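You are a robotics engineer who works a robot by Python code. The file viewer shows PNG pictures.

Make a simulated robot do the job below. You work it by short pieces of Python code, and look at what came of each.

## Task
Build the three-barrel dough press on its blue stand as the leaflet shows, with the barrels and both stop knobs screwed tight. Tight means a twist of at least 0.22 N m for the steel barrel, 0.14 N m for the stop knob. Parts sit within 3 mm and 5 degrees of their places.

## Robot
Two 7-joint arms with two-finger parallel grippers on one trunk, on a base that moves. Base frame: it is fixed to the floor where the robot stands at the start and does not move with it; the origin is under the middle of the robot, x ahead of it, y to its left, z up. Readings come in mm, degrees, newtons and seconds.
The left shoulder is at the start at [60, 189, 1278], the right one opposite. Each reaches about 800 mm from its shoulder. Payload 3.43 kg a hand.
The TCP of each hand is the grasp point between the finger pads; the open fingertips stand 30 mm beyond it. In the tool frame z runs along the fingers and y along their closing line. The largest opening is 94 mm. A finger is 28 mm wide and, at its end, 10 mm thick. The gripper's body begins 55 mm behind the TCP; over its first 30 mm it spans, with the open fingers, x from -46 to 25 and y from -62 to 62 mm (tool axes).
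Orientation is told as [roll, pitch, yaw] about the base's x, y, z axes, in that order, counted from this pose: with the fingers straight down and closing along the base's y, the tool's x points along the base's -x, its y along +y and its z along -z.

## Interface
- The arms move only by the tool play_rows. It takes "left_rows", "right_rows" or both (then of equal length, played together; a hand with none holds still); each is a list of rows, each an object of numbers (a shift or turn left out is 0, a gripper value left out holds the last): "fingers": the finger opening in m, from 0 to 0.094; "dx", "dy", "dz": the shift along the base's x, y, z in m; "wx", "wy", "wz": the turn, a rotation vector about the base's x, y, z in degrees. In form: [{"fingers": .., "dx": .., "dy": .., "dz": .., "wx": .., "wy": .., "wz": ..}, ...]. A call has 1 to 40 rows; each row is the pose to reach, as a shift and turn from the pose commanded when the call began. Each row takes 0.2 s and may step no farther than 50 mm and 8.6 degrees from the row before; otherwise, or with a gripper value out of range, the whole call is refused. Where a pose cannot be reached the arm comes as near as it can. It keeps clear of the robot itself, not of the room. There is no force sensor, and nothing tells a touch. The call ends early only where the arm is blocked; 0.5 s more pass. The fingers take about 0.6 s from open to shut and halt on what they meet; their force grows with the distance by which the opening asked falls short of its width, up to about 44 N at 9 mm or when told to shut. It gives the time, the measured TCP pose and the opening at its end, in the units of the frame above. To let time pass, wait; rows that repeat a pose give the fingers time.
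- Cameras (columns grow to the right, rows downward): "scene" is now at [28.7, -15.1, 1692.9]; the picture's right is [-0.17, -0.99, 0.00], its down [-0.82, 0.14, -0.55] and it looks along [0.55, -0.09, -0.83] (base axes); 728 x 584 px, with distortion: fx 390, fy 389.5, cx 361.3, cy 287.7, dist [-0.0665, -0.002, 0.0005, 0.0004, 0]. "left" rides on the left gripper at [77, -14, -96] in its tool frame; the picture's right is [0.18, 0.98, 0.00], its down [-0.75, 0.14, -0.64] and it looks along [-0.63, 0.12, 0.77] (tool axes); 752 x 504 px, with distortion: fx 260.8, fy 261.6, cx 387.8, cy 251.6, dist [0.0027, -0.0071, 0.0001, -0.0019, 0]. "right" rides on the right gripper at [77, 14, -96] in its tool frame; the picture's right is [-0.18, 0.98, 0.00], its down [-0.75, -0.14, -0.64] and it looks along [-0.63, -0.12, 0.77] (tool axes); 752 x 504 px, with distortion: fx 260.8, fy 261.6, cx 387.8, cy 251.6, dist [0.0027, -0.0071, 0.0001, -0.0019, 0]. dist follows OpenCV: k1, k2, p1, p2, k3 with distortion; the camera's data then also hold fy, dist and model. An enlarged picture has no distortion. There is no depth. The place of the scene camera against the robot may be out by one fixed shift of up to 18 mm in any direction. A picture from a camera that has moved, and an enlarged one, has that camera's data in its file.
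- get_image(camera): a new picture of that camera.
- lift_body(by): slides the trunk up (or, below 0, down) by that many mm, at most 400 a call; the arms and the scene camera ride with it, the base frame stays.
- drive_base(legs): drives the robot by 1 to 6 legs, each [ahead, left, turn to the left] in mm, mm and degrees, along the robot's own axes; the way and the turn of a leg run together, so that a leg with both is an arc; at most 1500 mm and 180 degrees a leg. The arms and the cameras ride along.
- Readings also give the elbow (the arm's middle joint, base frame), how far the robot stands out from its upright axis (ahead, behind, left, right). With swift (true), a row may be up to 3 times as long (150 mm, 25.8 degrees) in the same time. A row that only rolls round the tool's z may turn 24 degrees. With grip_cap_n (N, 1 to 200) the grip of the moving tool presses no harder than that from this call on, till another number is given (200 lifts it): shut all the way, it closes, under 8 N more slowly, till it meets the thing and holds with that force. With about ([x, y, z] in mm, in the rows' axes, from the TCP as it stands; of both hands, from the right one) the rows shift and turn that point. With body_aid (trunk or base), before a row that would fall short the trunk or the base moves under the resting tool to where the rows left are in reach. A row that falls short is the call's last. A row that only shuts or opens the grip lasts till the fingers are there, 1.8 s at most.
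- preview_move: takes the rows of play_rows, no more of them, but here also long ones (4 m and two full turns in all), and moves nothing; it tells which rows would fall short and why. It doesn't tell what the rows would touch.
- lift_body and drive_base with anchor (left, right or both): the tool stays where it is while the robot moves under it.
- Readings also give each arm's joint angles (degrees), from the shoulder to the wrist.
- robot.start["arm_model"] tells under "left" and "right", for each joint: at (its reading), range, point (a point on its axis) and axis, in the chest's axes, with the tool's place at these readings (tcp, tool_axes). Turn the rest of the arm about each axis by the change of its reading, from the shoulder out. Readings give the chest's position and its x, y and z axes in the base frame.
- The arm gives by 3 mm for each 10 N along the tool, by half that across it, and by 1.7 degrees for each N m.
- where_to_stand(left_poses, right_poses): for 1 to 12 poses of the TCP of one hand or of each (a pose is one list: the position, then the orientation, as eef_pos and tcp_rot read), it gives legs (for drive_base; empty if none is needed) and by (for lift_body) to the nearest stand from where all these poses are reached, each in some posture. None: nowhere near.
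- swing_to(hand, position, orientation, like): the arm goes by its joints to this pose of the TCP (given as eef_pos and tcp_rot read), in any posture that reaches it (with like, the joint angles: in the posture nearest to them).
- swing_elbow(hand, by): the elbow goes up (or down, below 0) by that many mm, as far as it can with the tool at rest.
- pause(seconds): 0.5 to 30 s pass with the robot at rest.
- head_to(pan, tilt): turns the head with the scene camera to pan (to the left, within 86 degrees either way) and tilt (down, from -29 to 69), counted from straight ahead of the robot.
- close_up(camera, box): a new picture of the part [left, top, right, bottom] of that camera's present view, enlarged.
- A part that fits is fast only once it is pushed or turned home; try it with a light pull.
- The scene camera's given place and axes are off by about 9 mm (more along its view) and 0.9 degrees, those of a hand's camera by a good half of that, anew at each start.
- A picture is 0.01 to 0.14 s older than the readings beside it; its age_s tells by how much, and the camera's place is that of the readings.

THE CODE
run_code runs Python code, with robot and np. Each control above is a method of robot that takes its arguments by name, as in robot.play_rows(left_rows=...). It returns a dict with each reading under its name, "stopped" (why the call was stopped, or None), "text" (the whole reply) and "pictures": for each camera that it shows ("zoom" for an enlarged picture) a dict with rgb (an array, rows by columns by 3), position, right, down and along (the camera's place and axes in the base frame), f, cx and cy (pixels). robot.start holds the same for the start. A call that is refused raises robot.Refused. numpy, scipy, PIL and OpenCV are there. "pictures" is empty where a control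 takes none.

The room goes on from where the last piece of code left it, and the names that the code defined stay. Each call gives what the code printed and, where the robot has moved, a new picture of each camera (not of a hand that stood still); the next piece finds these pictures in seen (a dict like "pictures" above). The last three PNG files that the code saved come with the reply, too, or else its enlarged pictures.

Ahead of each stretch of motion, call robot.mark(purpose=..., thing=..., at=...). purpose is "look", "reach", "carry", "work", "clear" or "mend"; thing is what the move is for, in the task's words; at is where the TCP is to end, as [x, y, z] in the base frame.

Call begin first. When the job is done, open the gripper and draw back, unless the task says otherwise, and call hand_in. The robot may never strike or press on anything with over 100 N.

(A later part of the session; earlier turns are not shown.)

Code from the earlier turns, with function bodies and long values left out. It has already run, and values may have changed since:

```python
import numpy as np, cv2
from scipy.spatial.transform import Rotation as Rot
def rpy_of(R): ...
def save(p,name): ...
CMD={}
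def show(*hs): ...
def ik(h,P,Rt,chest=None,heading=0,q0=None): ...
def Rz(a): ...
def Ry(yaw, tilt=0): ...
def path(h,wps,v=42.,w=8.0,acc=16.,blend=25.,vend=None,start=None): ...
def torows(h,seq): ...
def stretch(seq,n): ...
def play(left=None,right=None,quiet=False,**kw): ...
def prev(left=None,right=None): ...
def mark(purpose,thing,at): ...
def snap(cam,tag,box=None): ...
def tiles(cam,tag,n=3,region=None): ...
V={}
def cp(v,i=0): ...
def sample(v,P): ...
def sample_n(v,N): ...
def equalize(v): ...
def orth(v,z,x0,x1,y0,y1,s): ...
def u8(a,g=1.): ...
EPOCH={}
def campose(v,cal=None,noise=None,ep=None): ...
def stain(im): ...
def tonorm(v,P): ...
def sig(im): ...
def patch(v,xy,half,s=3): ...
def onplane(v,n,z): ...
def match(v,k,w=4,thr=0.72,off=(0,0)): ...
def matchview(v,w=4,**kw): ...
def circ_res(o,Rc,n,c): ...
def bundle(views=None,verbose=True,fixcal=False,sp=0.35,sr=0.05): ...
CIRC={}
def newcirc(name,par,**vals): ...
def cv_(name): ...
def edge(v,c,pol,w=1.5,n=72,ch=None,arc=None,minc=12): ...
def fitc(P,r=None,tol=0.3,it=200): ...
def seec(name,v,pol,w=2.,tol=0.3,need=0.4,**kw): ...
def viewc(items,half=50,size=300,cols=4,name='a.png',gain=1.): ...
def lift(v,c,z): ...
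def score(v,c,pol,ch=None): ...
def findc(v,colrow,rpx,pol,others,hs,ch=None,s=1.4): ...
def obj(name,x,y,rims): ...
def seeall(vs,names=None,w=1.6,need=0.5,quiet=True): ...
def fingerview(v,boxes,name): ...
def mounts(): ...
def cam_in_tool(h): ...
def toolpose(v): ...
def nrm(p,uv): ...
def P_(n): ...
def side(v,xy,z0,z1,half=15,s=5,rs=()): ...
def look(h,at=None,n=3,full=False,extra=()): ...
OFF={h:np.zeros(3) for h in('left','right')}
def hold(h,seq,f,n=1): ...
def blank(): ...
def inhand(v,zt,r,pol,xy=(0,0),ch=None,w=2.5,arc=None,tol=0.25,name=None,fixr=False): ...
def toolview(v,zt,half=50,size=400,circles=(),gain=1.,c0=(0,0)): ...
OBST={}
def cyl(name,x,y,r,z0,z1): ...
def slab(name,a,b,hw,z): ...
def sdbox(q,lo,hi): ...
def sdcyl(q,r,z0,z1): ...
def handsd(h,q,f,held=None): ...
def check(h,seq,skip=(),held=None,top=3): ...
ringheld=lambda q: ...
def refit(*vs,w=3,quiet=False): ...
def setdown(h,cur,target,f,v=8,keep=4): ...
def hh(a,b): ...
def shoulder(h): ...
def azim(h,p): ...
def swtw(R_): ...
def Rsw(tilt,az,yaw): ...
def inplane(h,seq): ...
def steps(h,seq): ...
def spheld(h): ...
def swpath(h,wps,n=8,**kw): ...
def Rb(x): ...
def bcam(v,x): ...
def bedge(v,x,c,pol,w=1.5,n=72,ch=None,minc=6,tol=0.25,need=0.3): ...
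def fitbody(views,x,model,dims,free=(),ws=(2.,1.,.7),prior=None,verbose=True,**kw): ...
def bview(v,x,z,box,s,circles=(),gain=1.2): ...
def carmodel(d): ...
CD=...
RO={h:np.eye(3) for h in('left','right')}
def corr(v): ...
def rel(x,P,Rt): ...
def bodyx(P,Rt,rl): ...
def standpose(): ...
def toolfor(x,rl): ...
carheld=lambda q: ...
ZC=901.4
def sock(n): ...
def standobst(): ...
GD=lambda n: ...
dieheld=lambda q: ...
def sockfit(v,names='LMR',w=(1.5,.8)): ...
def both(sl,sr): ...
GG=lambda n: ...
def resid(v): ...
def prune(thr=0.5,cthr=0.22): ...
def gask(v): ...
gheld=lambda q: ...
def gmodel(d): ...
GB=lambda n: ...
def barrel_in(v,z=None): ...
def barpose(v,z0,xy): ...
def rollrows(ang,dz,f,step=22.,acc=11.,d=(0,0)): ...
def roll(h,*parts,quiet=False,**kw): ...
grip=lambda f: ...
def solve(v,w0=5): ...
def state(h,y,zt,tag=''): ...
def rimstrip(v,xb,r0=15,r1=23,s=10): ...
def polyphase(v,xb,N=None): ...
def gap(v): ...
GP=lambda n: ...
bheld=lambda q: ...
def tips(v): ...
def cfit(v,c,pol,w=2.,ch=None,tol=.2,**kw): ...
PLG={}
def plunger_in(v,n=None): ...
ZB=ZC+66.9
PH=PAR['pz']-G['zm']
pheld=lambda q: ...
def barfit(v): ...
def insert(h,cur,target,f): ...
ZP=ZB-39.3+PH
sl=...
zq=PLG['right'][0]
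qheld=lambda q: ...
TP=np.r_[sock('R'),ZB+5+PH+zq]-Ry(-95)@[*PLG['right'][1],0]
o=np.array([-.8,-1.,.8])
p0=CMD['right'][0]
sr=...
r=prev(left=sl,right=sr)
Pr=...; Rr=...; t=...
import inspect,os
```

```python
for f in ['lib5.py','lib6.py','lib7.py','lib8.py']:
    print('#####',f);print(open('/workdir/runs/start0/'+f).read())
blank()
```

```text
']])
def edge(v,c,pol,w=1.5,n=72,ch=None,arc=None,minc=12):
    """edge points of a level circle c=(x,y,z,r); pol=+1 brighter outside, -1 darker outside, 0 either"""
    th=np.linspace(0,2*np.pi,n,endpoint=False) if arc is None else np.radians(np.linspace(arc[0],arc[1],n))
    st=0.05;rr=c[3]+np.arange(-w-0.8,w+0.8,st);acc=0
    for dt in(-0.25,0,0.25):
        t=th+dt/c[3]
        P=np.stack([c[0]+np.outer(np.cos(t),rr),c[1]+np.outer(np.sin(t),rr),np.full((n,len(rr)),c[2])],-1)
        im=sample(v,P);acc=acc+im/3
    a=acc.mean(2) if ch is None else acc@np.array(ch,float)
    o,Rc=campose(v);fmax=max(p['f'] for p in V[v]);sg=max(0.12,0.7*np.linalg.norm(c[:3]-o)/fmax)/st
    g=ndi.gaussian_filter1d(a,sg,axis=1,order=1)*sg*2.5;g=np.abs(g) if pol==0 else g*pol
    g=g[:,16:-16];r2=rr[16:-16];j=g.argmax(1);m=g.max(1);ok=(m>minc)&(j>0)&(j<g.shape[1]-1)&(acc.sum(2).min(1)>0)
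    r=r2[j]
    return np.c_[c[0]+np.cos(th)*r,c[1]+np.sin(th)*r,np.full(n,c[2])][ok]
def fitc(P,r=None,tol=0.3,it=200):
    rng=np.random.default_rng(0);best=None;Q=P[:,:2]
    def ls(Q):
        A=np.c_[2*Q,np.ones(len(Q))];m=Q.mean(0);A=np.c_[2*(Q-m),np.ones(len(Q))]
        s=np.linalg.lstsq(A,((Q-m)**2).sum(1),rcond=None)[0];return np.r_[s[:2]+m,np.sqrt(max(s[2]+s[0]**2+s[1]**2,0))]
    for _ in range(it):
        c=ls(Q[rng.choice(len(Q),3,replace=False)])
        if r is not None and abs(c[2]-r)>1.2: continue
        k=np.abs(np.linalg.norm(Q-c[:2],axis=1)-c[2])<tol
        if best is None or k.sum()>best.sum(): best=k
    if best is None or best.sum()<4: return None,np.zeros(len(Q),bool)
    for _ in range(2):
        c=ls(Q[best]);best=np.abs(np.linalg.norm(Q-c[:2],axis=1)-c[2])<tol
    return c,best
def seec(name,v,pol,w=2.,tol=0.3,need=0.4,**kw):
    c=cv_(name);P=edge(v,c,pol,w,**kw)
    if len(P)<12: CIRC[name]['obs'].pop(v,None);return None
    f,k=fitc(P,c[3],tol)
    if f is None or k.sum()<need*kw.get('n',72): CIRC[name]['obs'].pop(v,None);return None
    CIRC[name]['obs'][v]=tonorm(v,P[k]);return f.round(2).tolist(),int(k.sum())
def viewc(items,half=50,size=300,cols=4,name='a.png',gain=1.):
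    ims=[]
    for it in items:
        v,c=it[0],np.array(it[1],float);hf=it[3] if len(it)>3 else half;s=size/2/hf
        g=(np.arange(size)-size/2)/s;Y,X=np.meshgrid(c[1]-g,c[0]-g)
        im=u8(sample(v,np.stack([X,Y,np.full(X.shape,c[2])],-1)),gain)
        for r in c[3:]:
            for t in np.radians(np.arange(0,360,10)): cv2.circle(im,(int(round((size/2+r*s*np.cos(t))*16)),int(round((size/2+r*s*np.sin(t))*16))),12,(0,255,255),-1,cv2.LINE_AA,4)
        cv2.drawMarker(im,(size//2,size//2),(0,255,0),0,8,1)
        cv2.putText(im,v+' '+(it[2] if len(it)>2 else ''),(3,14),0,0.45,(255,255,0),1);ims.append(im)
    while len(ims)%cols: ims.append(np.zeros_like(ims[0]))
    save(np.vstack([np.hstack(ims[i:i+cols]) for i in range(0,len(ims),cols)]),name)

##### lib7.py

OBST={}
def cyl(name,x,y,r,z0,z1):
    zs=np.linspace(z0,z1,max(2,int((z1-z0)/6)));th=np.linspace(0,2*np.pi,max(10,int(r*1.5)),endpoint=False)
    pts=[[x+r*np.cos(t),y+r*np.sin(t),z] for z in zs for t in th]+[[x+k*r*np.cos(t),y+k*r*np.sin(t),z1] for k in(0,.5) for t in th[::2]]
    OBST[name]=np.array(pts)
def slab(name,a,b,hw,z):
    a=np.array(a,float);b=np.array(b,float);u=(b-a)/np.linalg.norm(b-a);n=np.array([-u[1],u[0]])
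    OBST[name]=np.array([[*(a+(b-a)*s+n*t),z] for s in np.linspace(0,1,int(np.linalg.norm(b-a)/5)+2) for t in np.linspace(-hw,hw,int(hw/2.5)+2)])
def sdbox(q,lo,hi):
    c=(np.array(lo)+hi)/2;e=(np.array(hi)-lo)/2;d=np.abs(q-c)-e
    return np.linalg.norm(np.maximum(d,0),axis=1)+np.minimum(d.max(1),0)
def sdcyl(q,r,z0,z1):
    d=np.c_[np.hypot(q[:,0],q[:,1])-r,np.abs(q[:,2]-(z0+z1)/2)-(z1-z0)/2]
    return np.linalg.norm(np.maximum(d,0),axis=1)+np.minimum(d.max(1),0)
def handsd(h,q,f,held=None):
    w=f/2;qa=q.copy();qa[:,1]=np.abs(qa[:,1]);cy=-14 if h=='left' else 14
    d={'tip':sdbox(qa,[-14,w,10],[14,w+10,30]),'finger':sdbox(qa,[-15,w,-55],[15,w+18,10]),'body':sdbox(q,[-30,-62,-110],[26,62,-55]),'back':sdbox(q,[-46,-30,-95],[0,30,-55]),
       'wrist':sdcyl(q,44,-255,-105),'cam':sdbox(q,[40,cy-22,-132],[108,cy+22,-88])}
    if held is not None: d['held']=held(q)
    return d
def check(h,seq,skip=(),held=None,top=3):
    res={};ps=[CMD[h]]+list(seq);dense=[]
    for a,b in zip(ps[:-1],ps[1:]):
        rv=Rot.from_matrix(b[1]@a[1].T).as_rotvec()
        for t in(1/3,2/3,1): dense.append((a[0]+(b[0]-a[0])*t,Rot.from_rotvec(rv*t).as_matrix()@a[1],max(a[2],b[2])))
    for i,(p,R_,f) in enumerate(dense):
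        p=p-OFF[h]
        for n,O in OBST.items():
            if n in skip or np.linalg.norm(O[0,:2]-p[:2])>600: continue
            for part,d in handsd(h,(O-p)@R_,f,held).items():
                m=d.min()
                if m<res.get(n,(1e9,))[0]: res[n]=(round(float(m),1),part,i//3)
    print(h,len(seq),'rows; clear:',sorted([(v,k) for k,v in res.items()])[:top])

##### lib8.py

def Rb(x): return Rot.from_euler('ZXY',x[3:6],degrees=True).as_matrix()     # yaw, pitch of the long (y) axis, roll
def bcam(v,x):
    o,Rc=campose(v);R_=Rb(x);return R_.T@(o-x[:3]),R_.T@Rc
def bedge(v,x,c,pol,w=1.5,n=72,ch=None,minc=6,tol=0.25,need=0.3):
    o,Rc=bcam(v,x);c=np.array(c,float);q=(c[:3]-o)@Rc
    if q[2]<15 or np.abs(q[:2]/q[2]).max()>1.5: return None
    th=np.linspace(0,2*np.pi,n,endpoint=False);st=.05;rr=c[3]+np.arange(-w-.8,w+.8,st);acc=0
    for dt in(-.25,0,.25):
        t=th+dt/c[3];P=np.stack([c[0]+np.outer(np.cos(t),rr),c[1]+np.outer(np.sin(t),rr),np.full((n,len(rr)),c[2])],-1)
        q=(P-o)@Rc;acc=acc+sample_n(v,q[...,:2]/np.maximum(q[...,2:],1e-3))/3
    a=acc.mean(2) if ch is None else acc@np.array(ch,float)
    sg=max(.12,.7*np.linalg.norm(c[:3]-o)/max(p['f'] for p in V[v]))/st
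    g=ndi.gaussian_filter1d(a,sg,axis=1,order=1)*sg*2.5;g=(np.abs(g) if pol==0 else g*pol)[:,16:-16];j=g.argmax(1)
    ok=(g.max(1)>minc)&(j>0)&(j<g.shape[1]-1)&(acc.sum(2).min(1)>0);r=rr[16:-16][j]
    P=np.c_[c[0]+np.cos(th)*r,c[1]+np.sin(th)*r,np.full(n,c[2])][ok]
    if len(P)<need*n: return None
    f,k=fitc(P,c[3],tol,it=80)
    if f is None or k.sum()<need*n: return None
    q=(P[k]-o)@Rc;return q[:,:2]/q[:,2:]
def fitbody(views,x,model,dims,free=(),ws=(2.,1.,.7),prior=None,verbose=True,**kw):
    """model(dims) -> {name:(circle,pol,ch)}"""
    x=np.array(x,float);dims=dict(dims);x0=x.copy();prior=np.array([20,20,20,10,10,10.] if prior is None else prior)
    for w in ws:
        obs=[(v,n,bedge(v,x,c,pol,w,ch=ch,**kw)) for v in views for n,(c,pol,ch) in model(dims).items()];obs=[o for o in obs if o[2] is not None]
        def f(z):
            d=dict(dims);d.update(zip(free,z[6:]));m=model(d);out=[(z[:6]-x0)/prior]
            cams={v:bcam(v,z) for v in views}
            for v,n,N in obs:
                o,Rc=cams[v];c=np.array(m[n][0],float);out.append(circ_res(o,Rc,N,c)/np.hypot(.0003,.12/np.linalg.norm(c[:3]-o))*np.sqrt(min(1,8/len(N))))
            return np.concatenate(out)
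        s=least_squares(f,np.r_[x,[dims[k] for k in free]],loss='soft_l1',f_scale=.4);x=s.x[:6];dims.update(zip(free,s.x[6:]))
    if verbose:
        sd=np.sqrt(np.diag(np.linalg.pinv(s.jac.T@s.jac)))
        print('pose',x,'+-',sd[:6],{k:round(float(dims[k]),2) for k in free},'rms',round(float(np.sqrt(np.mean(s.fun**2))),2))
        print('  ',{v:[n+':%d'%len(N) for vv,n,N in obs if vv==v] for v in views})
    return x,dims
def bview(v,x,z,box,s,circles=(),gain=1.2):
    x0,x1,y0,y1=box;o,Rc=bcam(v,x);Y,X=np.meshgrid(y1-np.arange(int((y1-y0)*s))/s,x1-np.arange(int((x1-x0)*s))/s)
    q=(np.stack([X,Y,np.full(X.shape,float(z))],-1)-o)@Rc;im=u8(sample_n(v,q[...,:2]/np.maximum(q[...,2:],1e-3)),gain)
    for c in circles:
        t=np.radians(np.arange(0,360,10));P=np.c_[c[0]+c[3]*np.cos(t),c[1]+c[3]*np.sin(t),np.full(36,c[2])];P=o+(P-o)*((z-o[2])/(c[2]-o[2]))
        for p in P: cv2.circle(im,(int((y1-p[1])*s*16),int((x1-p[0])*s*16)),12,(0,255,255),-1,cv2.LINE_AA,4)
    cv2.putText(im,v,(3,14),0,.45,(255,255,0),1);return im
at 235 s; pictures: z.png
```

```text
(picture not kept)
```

```python
show()
print(t,Pr,zq,PH,PLG,GP('p1'),OFF)
cur=Pr+Rr@[*PLG['right'][1],zq+PH];print(cur)
sr=insert('right',cur,np.r_[t[:2],ZB-39.3],50.)
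sl=hold('left',path('left',[(GP('p1')+OFF['left'],RO['left']@Ry(-100))],v=12,acc=8,vend=4),37.)
print(len(sr),len(sl),sr[-1][0],sl[-1][0])
r=prev(**both(sl,sr))
assert 'every row' in r['text']
mark('carry','plunger',sr[-1][0])
play(**both(sl,sr))
CIRC['p1']['gone']=True
vl=look('left');vr=look('right');solve(vl);solve(vr);Pl,Rl=corr(vl);Pr,Rr=corr(vr)
save(plunger_in(vl,'p1'),'a.png');OBST.pop('p1')
```

```text
left meas [621.1  52.5 906.1] [0.1, -0.1, -99.9] w 51.8 | err [ 0.14  0.95 -1.36] [-0.12 -0.08  0.1 ] | q [-3.8, 37.1, 34.7, 82.7, 0.1, 25.5, -96.2]
right meas [ 481.5 -190.6 1046.7] [0.0, 0.0, -94.9] w 39.5 | err [ 2.07  0.94 -0.15] [0.  0.  0.1] | q [-22.1, 1.6, 32.5, 116.1, 0.1, 29.7, 116.9]
[ 480.38 -192.2   968.9 ] [ 481.19 -190.78 1045.49] 17.76914722215406 54.979675347672014 {'left': (np.float64(18.637815155008525), array([0.38, 0.15])), 'right': (np.float64(17.76914722215406), array([-1.47,  0.15]))} [620.84  51.25 882.46] {'left': array([0.72, 0.02, 1.12]), 'right': array([-1.76, -0.75,  1.36])}
[ 481.07 -192.16  972.74]
9 6 [ 478.73 -191.57 1003.11] [621.56  51.26 883.58]
9 rows: every row is in reach
   ["left joints allow a turn about the tool's z of: [70.0, -260.0]", "right joints allow a turn about the tool's z of: [50.0, -290.0]"]
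left meas [622.5  50.4 882.3] [0.0, -0.1, -99.9] w 39.8 | err [ 0.94 -0.86 -1.28] [-0.18 -0.05  0.14] | q [-3.9, 40.9, 35.2, 80.2, 0.2, 23.5, -96.1]
right meas [ 479.7 -190.9 1002.4] [-0.1, 0.0, -94.9] w 49.5 | err [ 0.97  0.67 -0.71] [0.01 0.1  0.1 ] | q [-22.2, 6.8, 36.9, 114.6, 0.1, 21.8, 116.9]
l94 []
r95 []
l94 tcp [620.91  50.09 882.35] [  0.07  -0.03 -99.94] off [0.65 1.17 1.23] rot off [ 0.12  0.13 -0.1 ]
r95 tcp [ 479.82 -190.78 1002.19] [ -0.15  -0.04 -95.03] off [-1.09 -0.79  0.92] rot off [ 0.03 -0.15  0.03]
l94 17.887647488558514 (array([ 0.17,  0.16, 20.32]), 25) [ 1.13 -0.31 17.89]
at 238 s; pictures: scene, right, left, a.png
```

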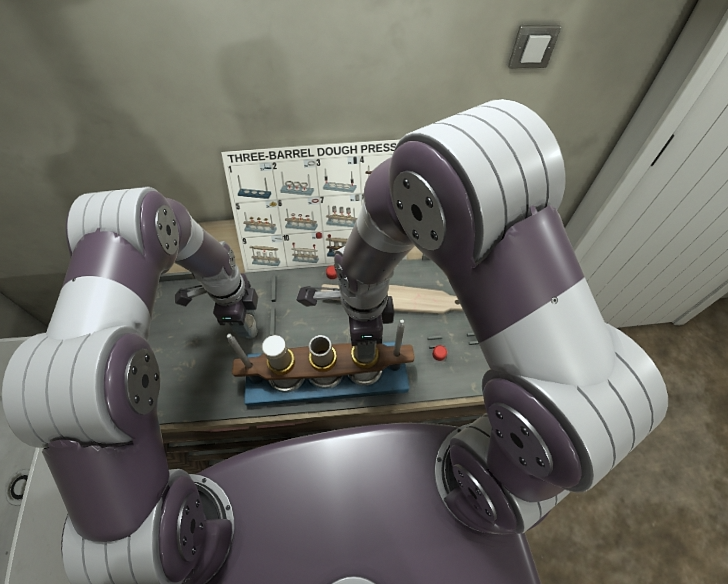

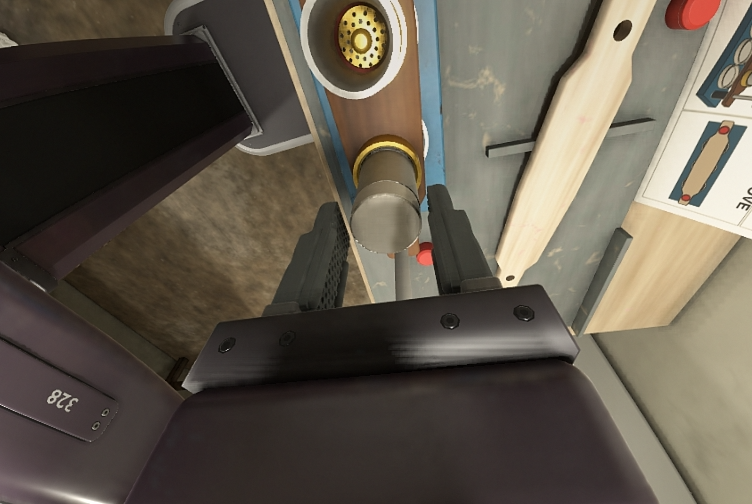

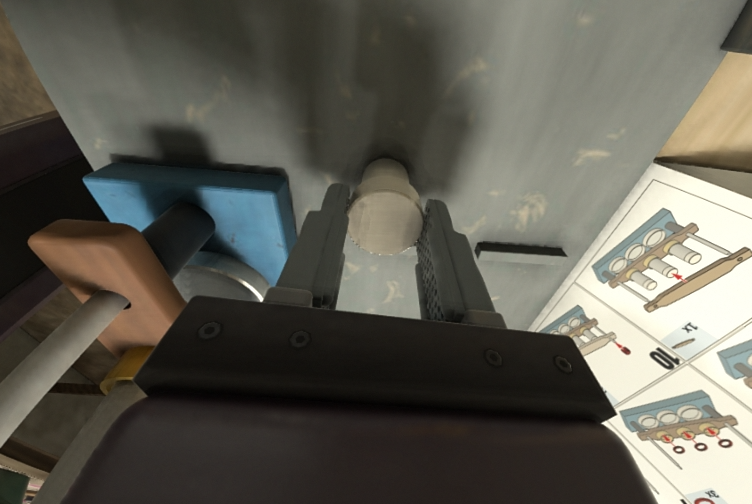

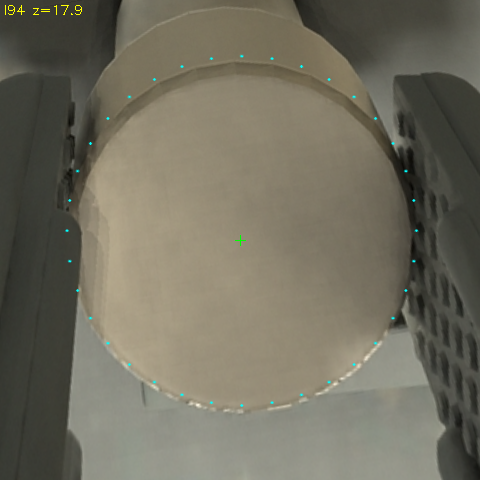

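```python
PLG['left']=(PLG['left'][0],np.array([0.5,0.15]))
print(cfit(vr,np.r_[sock('R'),ZP,20.38],-1,w=2,tol=.2),sock('R'),t)
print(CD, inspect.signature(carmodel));print(carmodel(CD))
vr2=look('right',extra=[([690,-157,840],5),([606,-439,825],6),([650,-298,830],3),([748,-157,830],6),([487,-364,830],6)]);solve(vr2);corr(vr2)
print([k for k in V], {k:EPOCH.get(k) for k in V})
xb=np.array([648,-298,832,-16.6,3,0.])
save(np.hstack([bview(v,xb,0,(-60,60,-200,200),2).transpose(1,0,2).copy() for v in ['s1','r5','r24','r87',vr2]]),'a.png')
```

```text
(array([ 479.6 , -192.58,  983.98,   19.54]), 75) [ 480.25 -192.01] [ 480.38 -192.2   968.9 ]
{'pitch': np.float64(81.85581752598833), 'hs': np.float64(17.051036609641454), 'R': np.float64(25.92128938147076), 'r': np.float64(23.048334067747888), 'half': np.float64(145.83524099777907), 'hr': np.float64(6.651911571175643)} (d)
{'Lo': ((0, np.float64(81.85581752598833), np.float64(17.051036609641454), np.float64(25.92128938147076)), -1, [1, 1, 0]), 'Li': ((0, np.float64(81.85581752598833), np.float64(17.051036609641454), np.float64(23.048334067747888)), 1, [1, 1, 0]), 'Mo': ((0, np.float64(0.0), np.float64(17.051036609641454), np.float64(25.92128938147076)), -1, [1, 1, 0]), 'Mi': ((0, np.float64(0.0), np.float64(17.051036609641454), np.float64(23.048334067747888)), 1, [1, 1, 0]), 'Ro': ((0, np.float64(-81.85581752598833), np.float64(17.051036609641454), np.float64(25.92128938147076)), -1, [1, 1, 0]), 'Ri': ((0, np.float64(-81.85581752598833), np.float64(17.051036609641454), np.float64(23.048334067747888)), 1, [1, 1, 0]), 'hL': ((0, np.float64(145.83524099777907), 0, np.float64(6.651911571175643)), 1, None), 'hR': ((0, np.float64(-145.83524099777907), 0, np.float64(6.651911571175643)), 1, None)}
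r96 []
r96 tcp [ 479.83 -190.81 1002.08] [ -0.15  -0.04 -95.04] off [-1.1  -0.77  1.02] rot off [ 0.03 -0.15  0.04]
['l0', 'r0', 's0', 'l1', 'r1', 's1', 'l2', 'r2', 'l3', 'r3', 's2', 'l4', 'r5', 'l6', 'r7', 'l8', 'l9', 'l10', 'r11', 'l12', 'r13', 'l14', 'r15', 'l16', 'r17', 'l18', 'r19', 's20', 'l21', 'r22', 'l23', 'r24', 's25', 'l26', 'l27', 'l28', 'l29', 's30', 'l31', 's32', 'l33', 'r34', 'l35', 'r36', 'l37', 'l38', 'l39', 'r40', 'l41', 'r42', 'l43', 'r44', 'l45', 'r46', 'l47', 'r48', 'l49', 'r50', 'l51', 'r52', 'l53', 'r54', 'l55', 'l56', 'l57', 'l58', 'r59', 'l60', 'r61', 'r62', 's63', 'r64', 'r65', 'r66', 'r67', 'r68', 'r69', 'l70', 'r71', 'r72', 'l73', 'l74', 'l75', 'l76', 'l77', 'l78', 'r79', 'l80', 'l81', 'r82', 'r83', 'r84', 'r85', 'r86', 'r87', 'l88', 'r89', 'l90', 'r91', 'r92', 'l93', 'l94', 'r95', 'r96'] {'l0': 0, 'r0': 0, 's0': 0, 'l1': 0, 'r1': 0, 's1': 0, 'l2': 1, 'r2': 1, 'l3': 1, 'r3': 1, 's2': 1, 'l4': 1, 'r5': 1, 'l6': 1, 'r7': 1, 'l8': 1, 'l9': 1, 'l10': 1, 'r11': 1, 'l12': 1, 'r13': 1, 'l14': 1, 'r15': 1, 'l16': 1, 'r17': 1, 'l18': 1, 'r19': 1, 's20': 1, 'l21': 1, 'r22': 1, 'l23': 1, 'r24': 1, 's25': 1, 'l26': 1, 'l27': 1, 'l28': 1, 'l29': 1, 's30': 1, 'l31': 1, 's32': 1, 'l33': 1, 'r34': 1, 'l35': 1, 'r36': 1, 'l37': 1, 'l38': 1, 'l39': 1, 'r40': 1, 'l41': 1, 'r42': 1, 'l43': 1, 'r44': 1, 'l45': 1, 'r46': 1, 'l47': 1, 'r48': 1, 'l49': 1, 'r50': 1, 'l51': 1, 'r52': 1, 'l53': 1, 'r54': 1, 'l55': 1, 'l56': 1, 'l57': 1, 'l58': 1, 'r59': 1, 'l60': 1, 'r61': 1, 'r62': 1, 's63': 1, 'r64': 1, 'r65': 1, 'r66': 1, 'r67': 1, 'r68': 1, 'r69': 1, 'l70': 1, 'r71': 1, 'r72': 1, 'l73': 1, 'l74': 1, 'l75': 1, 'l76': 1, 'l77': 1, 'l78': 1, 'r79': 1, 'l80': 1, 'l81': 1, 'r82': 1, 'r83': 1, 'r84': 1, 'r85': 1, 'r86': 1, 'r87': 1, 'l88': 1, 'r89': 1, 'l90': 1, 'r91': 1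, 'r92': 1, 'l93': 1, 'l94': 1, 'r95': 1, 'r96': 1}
at 238 s; pictures: a.png
```

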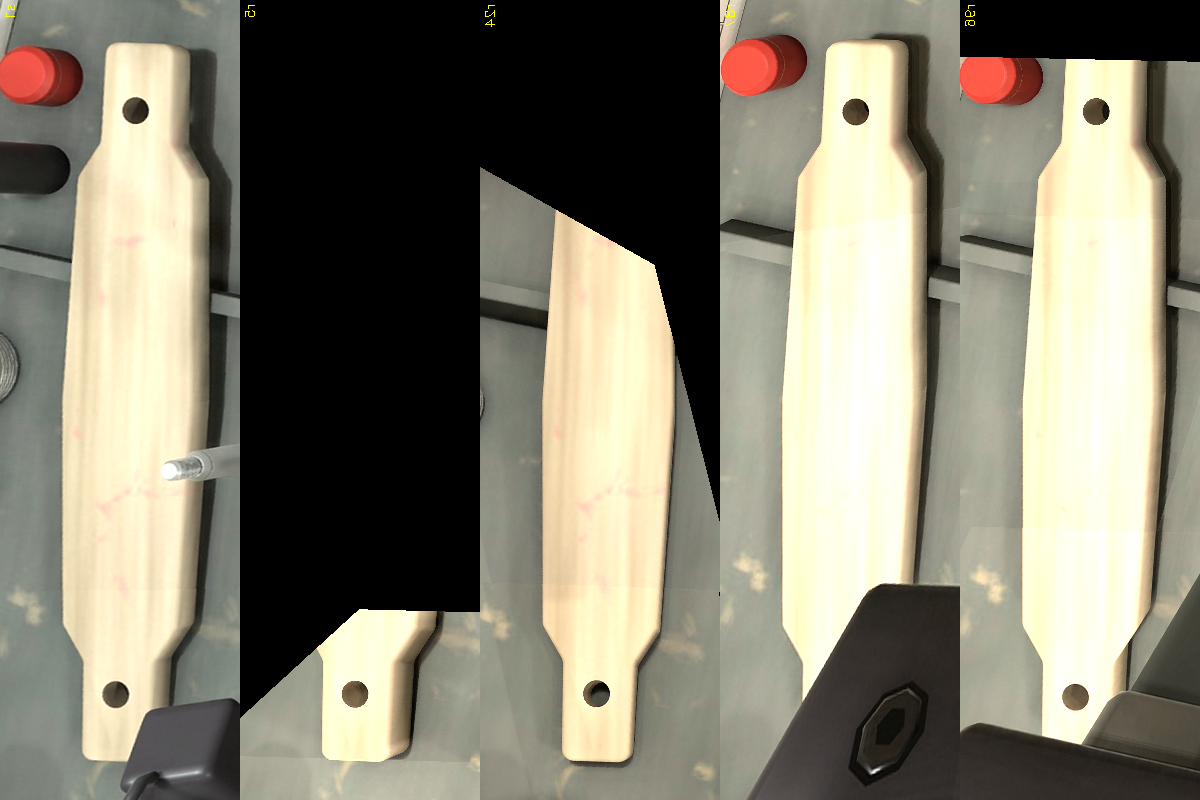

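```python
xb=np.array([648,-298,832,-16.6,3,0.]);xb[:3]+=Rb(xb)@[-3,-1.2,0];xb[3]+=2
def barmodel(d): return {'hL':((0,d['half'],0,d['hr']),1,None),'hR':((0,-d['half'],0,d['hr']),1,None)}
BD={'half':145.835,'hr':6.65}
BV=['s1','s2','r0','r1','r2','r3','r5','r24','r71','r85','r86','r87','r89','r91','r92','r95','r96']
xb,BD=fitbody(BV,xb,barmodel,BD,free=('half','hr'),ws=(3,2,1.,.7),prior=[20,20,20,10,10,.5])
save(np.hstack([bview(v,xb,0,(-60,60,-200,200),2,circles=[c[0] for c in barmodel(BD).values()],gain=1).transpose(1,0,2).copy() for v in ['s1','r3','r24','r87',vr2]]),'a.png')
```

```text
pose [ 644.37 -298.1   833.1   -14.64    2.93    0.42] +- [0.04 0.03 0.05 0.01 0.02 0.49] {'half': 145.7, 'hr': 6.69} rms 0.2
   {'s1': ['hL:72', 'hR:72'], 's2': ['hL:71', 'hR:72'], 'r0': [], 'r1': ['hR:72'], 'r2': ['hR:72'], 'r3': ['hR:72'], 'r5': ['hR:72'], 'r24': ['hR:72'], 'r71': ['hL:72'], 'r85': ['hL:72'], 'r86': ['hL:72'], 'r87': ['hL:72'], 'r89': [], 'r91': [], 'r92': ['hL:72', 'hR:72'], 'r95': ['hL:72', 'hR:72'], 'r96': ['hL:72', 'hR:72']}
at 238 s; pictures: a.png
```

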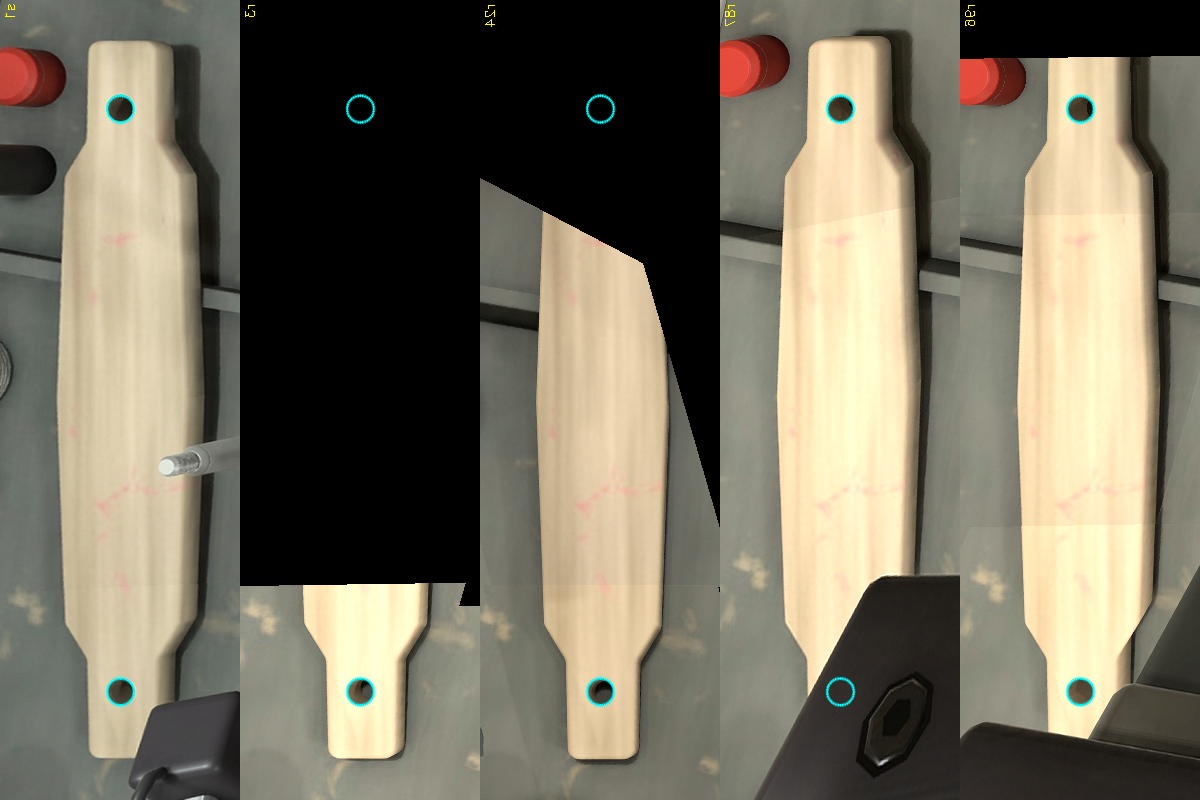

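```python
a=robot.close_up(camera='scene',box=[235,215,355,275])['pictures']['zoom']['rgb']
b=robot.close_up(camera='left',box=[520,160,752,400])['pictures']['zoom']['rgb']
c=robot.close_up(camera='right',box=[620,20,752,240])['pictures']['zoom']['rgb']
save(a,'a.png');save(np.ascontiguousarray(np.rot90(b,2)),'b.png');save(np.ascontiguousarray(np.rot90(c,1)),'c.png')
```

```text
at 238 s; pictures: a.png, b.png, c.png
```

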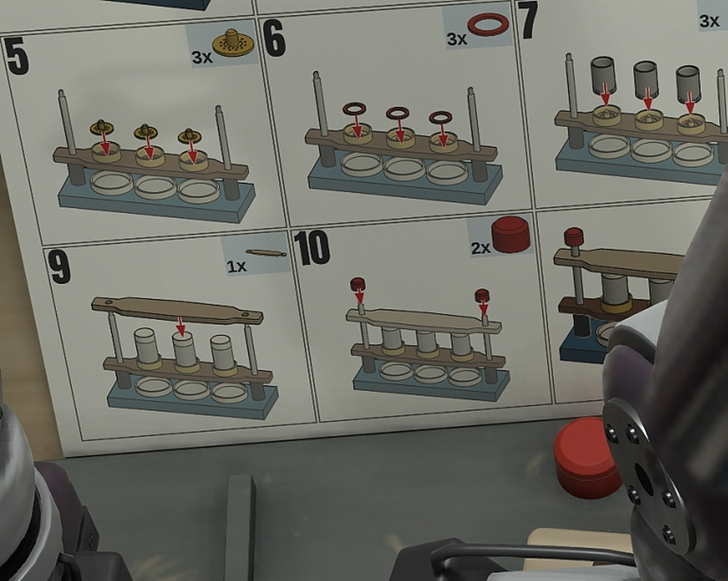

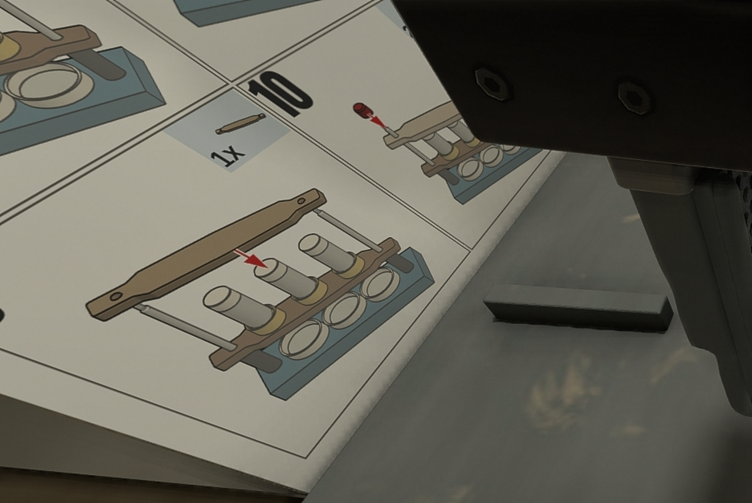

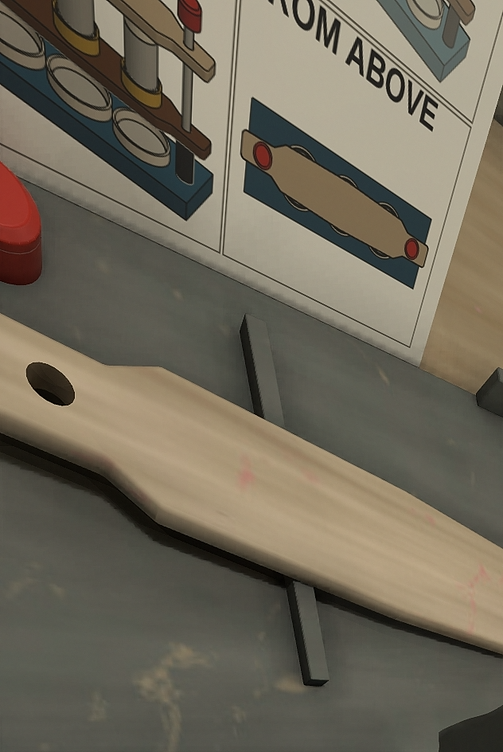

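```python
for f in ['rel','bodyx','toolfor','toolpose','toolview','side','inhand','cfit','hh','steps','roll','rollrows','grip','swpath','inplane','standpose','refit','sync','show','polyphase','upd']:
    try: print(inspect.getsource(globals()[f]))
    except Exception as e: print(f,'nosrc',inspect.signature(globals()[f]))
print(list(OBST));print({k:(CIRC[k].get('gone'),) for k in CIRC});blank()
```

```text
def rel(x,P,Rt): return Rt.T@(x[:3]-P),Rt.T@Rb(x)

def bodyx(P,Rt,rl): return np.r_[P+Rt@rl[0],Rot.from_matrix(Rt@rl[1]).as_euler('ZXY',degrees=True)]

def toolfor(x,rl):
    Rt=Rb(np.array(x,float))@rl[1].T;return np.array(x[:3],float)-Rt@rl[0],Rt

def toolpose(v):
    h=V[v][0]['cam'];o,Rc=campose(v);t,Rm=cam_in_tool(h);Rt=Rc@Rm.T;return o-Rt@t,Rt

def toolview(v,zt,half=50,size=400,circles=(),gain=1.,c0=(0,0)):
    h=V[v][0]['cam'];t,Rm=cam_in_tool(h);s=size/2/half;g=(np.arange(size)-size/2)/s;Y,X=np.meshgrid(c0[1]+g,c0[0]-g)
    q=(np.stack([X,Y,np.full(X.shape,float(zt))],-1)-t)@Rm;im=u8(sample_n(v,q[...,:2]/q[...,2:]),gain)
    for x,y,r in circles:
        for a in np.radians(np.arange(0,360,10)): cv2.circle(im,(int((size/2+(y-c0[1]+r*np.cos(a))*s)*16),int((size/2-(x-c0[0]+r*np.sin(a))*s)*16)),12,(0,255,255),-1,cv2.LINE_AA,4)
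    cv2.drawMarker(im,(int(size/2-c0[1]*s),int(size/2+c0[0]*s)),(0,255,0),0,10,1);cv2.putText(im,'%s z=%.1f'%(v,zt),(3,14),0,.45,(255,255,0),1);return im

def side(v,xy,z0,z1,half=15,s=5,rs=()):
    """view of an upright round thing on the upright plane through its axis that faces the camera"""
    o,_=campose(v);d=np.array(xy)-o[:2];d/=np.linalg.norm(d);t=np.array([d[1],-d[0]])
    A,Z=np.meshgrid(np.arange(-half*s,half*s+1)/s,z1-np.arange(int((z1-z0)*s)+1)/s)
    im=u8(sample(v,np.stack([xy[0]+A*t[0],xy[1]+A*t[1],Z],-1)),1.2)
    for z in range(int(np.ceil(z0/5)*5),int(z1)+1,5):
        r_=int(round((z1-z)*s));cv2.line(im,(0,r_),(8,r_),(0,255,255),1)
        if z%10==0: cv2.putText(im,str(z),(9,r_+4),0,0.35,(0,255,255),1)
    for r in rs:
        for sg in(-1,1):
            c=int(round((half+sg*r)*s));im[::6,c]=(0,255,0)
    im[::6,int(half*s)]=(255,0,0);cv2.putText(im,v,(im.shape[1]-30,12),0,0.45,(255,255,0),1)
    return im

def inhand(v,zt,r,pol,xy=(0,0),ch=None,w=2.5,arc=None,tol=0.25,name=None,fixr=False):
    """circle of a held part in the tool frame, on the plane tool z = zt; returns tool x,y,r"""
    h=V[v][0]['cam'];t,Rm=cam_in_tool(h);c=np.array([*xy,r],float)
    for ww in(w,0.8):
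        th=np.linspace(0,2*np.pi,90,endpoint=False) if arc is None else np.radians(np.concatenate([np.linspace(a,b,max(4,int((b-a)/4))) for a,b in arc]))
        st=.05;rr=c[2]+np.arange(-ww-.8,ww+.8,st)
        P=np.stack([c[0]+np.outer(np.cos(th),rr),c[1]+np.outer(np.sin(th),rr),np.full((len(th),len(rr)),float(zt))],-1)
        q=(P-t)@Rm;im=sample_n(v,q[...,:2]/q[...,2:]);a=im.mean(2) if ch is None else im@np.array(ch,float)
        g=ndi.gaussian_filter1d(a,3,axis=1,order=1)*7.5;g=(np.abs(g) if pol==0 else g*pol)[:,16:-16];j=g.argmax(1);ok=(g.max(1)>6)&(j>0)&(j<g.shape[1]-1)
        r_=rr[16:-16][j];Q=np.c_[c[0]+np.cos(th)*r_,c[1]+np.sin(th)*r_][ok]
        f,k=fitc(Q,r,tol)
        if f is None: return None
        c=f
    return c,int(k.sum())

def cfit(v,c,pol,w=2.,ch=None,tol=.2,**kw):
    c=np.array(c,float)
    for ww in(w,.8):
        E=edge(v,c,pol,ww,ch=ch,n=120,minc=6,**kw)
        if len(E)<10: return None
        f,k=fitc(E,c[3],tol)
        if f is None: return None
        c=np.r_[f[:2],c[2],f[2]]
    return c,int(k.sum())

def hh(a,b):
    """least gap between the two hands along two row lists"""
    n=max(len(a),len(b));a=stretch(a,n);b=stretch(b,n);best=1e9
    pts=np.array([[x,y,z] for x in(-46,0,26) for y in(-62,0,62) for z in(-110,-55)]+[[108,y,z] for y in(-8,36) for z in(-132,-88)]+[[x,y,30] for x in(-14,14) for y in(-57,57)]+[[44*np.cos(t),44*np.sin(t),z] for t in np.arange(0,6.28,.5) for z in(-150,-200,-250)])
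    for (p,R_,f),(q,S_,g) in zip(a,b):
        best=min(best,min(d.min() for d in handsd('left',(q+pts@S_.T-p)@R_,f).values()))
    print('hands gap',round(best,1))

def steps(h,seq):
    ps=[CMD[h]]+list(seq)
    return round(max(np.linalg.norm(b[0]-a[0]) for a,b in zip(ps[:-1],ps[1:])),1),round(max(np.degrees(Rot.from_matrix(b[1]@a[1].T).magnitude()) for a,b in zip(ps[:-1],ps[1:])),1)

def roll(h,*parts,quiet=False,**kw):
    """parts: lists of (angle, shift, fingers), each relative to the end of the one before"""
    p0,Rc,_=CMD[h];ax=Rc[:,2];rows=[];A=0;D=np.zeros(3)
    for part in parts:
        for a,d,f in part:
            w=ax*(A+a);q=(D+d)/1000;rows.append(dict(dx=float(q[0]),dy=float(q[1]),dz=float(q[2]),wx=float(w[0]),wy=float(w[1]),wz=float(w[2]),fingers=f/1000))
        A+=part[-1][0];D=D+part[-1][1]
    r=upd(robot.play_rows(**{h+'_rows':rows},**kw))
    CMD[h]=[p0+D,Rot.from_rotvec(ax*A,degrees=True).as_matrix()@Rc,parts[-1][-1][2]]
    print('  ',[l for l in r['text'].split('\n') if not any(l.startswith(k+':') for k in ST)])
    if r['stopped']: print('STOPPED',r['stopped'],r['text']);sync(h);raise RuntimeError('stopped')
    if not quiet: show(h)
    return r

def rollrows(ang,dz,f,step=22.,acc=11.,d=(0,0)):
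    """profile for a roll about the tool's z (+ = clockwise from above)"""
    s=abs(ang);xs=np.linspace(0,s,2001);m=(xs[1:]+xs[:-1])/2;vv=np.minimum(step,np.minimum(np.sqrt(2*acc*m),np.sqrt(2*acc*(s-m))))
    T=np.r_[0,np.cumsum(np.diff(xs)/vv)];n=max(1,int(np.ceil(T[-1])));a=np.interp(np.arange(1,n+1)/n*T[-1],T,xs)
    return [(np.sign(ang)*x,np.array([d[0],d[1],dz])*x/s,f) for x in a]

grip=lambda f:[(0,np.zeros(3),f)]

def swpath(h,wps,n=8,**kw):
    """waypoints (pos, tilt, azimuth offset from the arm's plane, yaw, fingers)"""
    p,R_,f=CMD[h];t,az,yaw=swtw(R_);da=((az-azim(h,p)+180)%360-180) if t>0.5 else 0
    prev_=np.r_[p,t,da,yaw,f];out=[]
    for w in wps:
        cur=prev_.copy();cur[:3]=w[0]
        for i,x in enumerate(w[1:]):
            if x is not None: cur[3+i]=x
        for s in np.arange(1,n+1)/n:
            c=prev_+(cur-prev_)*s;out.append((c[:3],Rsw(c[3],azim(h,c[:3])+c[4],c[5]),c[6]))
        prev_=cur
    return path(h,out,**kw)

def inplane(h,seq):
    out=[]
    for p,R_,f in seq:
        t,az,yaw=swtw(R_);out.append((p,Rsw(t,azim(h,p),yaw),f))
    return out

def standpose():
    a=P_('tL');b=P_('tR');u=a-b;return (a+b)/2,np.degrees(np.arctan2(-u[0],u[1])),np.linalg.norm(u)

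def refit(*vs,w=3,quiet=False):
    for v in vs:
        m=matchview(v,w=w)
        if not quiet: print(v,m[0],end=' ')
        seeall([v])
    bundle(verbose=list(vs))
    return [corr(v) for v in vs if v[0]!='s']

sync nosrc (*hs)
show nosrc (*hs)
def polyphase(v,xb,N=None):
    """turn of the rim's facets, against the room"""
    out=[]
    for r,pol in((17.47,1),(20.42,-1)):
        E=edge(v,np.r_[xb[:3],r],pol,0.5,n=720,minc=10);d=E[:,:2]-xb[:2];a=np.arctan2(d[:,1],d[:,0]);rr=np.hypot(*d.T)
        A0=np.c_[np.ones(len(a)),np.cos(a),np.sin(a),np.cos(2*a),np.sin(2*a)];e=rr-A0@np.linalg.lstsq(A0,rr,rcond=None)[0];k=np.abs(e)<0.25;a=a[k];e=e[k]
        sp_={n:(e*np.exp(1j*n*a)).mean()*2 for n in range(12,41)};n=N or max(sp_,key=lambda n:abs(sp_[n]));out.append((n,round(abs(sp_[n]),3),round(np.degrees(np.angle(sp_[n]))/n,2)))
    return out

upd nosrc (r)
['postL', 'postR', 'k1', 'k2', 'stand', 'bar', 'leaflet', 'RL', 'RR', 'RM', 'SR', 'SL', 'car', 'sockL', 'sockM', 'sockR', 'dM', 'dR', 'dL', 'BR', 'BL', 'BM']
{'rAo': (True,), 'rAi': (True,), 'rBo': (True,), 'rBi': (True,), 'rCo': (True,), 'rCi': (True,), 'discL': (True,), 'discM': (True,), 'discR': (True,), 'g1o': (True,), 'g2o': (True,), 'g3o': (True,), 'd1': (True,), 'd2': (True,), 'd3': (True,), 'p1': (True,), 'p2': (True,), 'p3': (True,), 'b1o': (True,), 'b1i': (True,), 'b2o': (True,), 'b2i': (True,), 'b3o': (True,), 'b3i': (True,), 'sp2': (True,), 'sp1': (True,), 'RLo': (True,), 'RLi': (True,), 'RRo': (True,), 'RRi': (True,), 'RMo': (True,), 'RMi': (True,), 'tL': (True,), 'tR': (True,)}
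at 238 s; pictures: z.png
```

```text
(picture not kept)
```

```python
cyl('PL',*sock('L'),20.5,968,985);cyl('PR',*sock('R'),20.5,968,985)
zp=PLG['left'][0]
TP=np.r_[sock('M'),ZB+5+PH+zp];Rl_=RO['left']@Ry(-95)
TP[:2]-=(Ry(-95)@[*PLG['left'][1],0])[:2]
o=OFF['left'];p=CMD['left'][0]
sl=path('left',[(p+[0,0,70],),(np.r_[p[:2]+[-5,-60],1060],),(TP+o+[45,10,14],Rl_),(TP+o+[0,0,10],),(TP+o,)],v=42,acc=14,vend=7,blend=25)
# bar grasp
RL0=(np.array([0,0,14.]),None)
Rg=Rb(np.r_[xb[:5],0.])@Ry(-90);Pg=xb[:3]+Rb(xb)@[0,0,14.]
print(Pg,rpy_of(Rg))
o=OFF['right'];p=CMD['right'][0];Hv=Pg+Rb(xb)@[0,0,28]
sr=path('right',[(p+[0,0,42],),(p+[95,-20,40],None,70.),(Hv+o+[0,0,70],RO['right']@Rg,84.),(Hv+o,)],v=42,acc=14,vend=7,blend=25)
hp=lambda q:sdcyl(q-[0.5,0,0],20.5,zp,zp+PH)
check('left',sl,held=hp,top=5);check('right',sr,top=5);hh(sl,sr);print(steps('left',sl),steps('right',sr))
r=prev(left=sl,right=sr);blank()
```

```text
[ 644.29 -298.82  847.08] [  -0.      2.93 -104.64]
left 14 rows; clear: [((4.9, 'held', 13), 'BM'), ((34.3, 'held', 9), 'BL'), ((34.3, 'held', 9), 'PL'), ((37.8, 'tip', 0), 'stand'), ((41.0, 'held', 13), 'PR')]
right 13 rows; clear: [((4.1, 'tip', 0), 'PR'), ((7.5, 'tip', 0), 'BR'), ((19.5, 'tip', 12), 'bar'), ((26.1, 'back', 0), 'postR'), ((50.9, 'tip', 0), 'BM')]
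hands gap 85.2
(np.float64(39.7), np.float64(1.6)) (np.float64(41.7), np.float64(2.8))
14 rows: every row is in reach
at 238 s; pictures: scene, z.png
```

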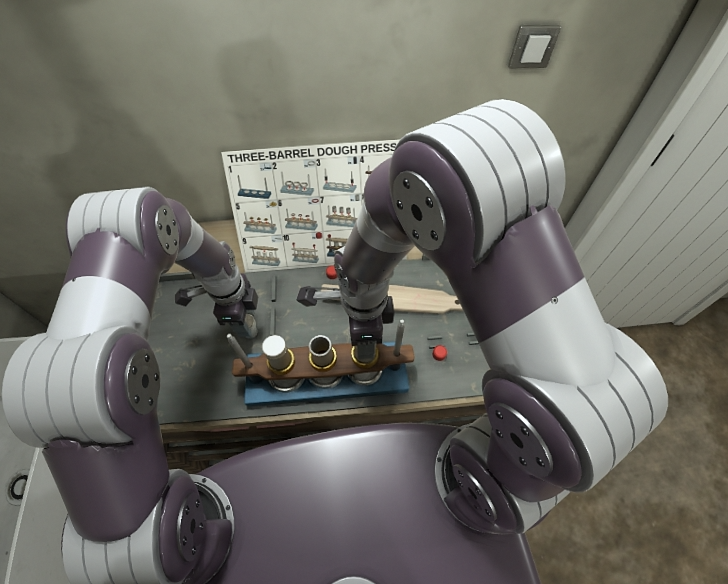

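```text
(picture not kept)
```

```python
mark('carry','plunger',sl[-1][0])
play(left=sl,right=sr)
vl=look('left');vr=look('right');solve(vl);solve(vr);Pl,Rl=corr(vl);Pr,Rr=corr(vr)
x=barfit(vl);t=x[:3]+Rb(x)@[0,0,66.9]
im=plunger_in(vl)
cur=Pl+Rl@[*PLG['left'][1],PLG['left'][0]+PH];print('barrel',t,'plunger',cur)
xb2,_=fitbody([vr],xb,barmodel,BD,ws=(2,1.,.7),prior=[2,2,.3,.3,.05,.05])
print(rel(xb,Pr,Rr)[0],Rot.from_matrix(Rr@Rg.T).as_rotvec(degrees=True))
save(np.hstack([im,toolview(vr,rel(xb,Pr,Rr)[0][2],60,480)]),'a.png')
```

```text
["left joints allow a turn about the tool's z of: [110.0, -230.0]", "right joints allow a turn about the tool's z of: [70.0, -270.0]"]
left meas [ 489.6 -110.8 1045.8] [-0.3, 0.0, -95.4] w 39.8 | err [ 1.69 -1.01 -1.6 ] [-0.1   0.17 -0.3 ] | q [-34.6, 7.3, 32.8, 105.1, 0.2, 34.9, -60.8]
right meas [ 644.6 -301.1  875.8] [0.2, 3.1, -104.7] w 84.1 | err [ 1.57 -0.08 -0.26] [ 0.09 -0.09 -0.1 ] | q [1.6, 46.2, 30.9, 77.2, 7.1, 24.9, 96.6]
l97 []
r98 []
l97 tcp [ 487.85 -110.66 1046.1 ] [ -0.25  -0.02 -95.4 ] off [0.06 0.87 1.29] rot off [ 0.12 -0.12  0.3 ]
r98 tcp [ 643.88 -301.01  874.8 ] [   0.15    3.17 -104.74] off [-0.85 -0.01  1.26] rot off [-0.17  0.06  0.15]
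pose [ 487.28 -110.6   901.5    -5.05    0.08   -0.05] +- [0.08 0.1  0.3  0.06 0.11 0.08] {} rms 0.82
   {'l97': ['Lo:25', 'Mo:46', 'BLo:18', 'BMo:29', 'BMi:32']}
l97 17.887647488558514 (array([ 0.35,  0.17, 20.49]), 29) 
barrel [ 487.22 -110.69  968.4 ] plunger [ 487.73 -110.17  973.24]
pose [ 644.37 -298.1   833.1   -14.64    2.93    0.42] +- [2.   2.   0.3  0.3  0.05 0.05] {} rms 0.0
   {'r98': []}
[ 0.63 -0.38 41.8 ] [ 0.19 -0.21 -0.11]
at 241 s; pictures: scene, right, left, a.png
```

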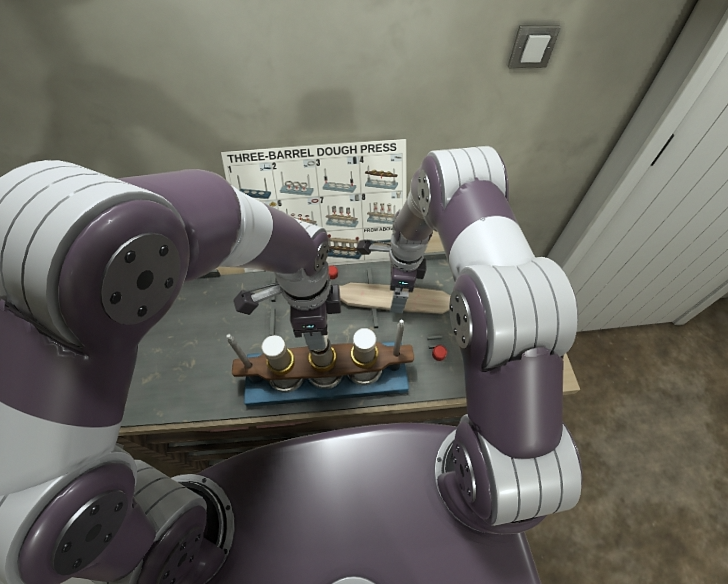

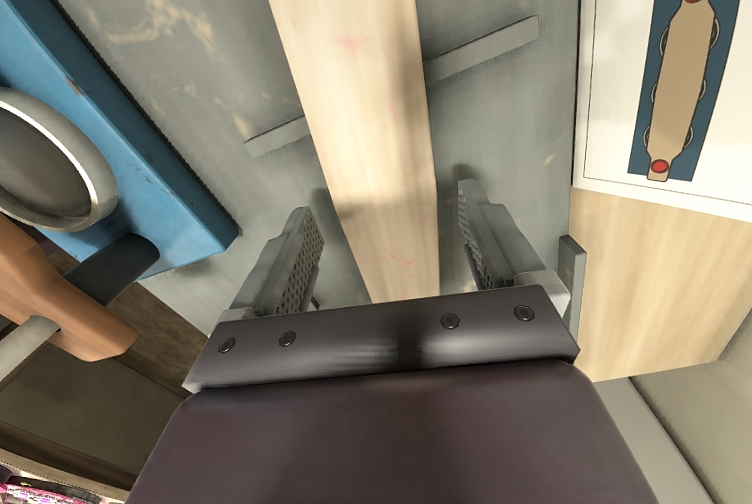

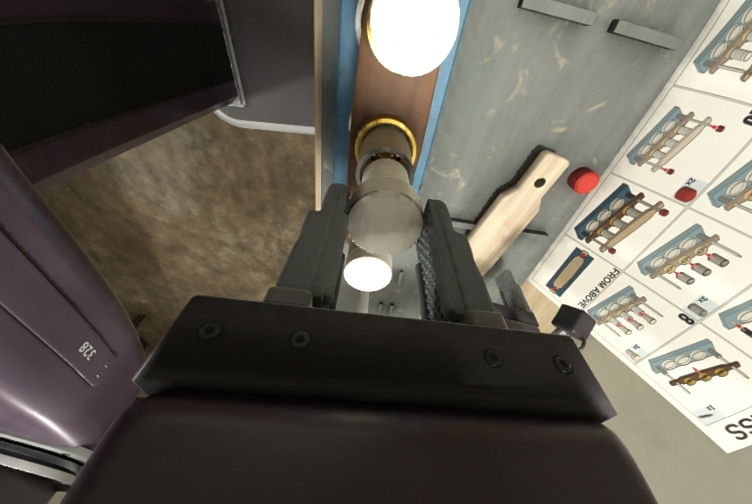

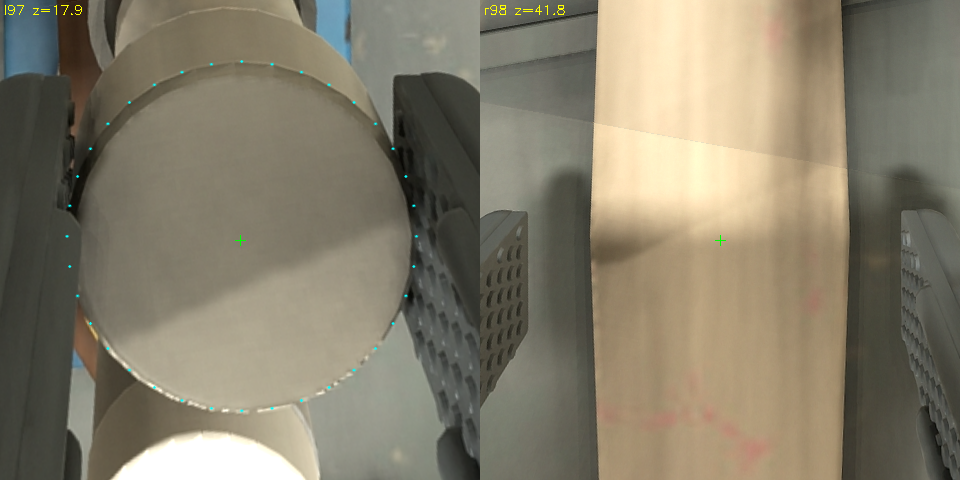

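```python
sl=insert('left',cur,np.r_[t[:2],ZB-39.3],50.)
Pg=xb[:3]+Rb(xb)@[0,0,11.]
sr=hold('right',path('right',[(Pg+OFF['right'],RO['right']@Rg,76.)],v=12,acc=8,vend=4),55.)
r=prev(**both(sl,sr));assert 'every row' in r['text']
mark('carry','plunger',sl[-1][0])
play(**both(sl,sr))
vl=look('left');vr=look('right');solve(vl);solve(vr);Pl,Rl=corr(vl);Pr,Rr=corr(vr)
print(cfit(vl,np.r_[sock('M'),ZP,20.38],-1,w=2,tol=.2),sock('M'))
print(rel(xb,Pr,Rr)[0],Rot.from_matrix(Rr@Rg.T).as_rotvec(degrees=True))
save(np.hstack([toolview(vl,Pl[2]-ZP,28,480,circles=[(0.4,0.15,20.38)]),toolview(vr,rel(xb,Pr,Rr)[0][2],60,480)]),'a.png')
```

```text
9 rows: every row is in reach
   ["left joints allow a turn about the tool's z of: [110.0, -230.0]", "right joints allow a turn about the tool's z of: [70.0, -270.0]"]
left meas [ 488.8 -110.2 1001.9] [-0.4, 0.0, -94.9] w 50.0 | err [ 1.4   0.11 -1.26] [-0.09  0.27  0.2 ] | q [-34.6, 12.3, 36.4, 103.6, 0.3, 27.9, -60.4]
right meas [ 645.4 -298.4  843.5] [-0.2, 2.7, -104.7] w 59.7 | err [ 1.94  0.28 -1.84] [-0.    0.19 -0.19] | q [1.0, 51.6, 30.9, 73.6, 6.8, 23.5, 97.3]
l99 []
r100 []
l99 tcp [ 487.8  -111.19 1002.05] [ -0.34  -0.01 -94.88] off [-0.4   0.88  1.11] rot off [ 0.1  -0.21 -0.22]
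r100 tcp [ 644.89 -297.73  844.01] [  -0.13    2.78 -104.68] off [-1.43 -0.95  1.34] rot off [-0.06 -0.1   0.18]
(array([ 487.54, -110.92,  983.98,   19.53]), 109) [ 487.46 -110.48]
[-1.01 -0.38 10.87] [-0.11  0.16 -0.03]
at 244 s; pictures: scene, right, left, a.png
```

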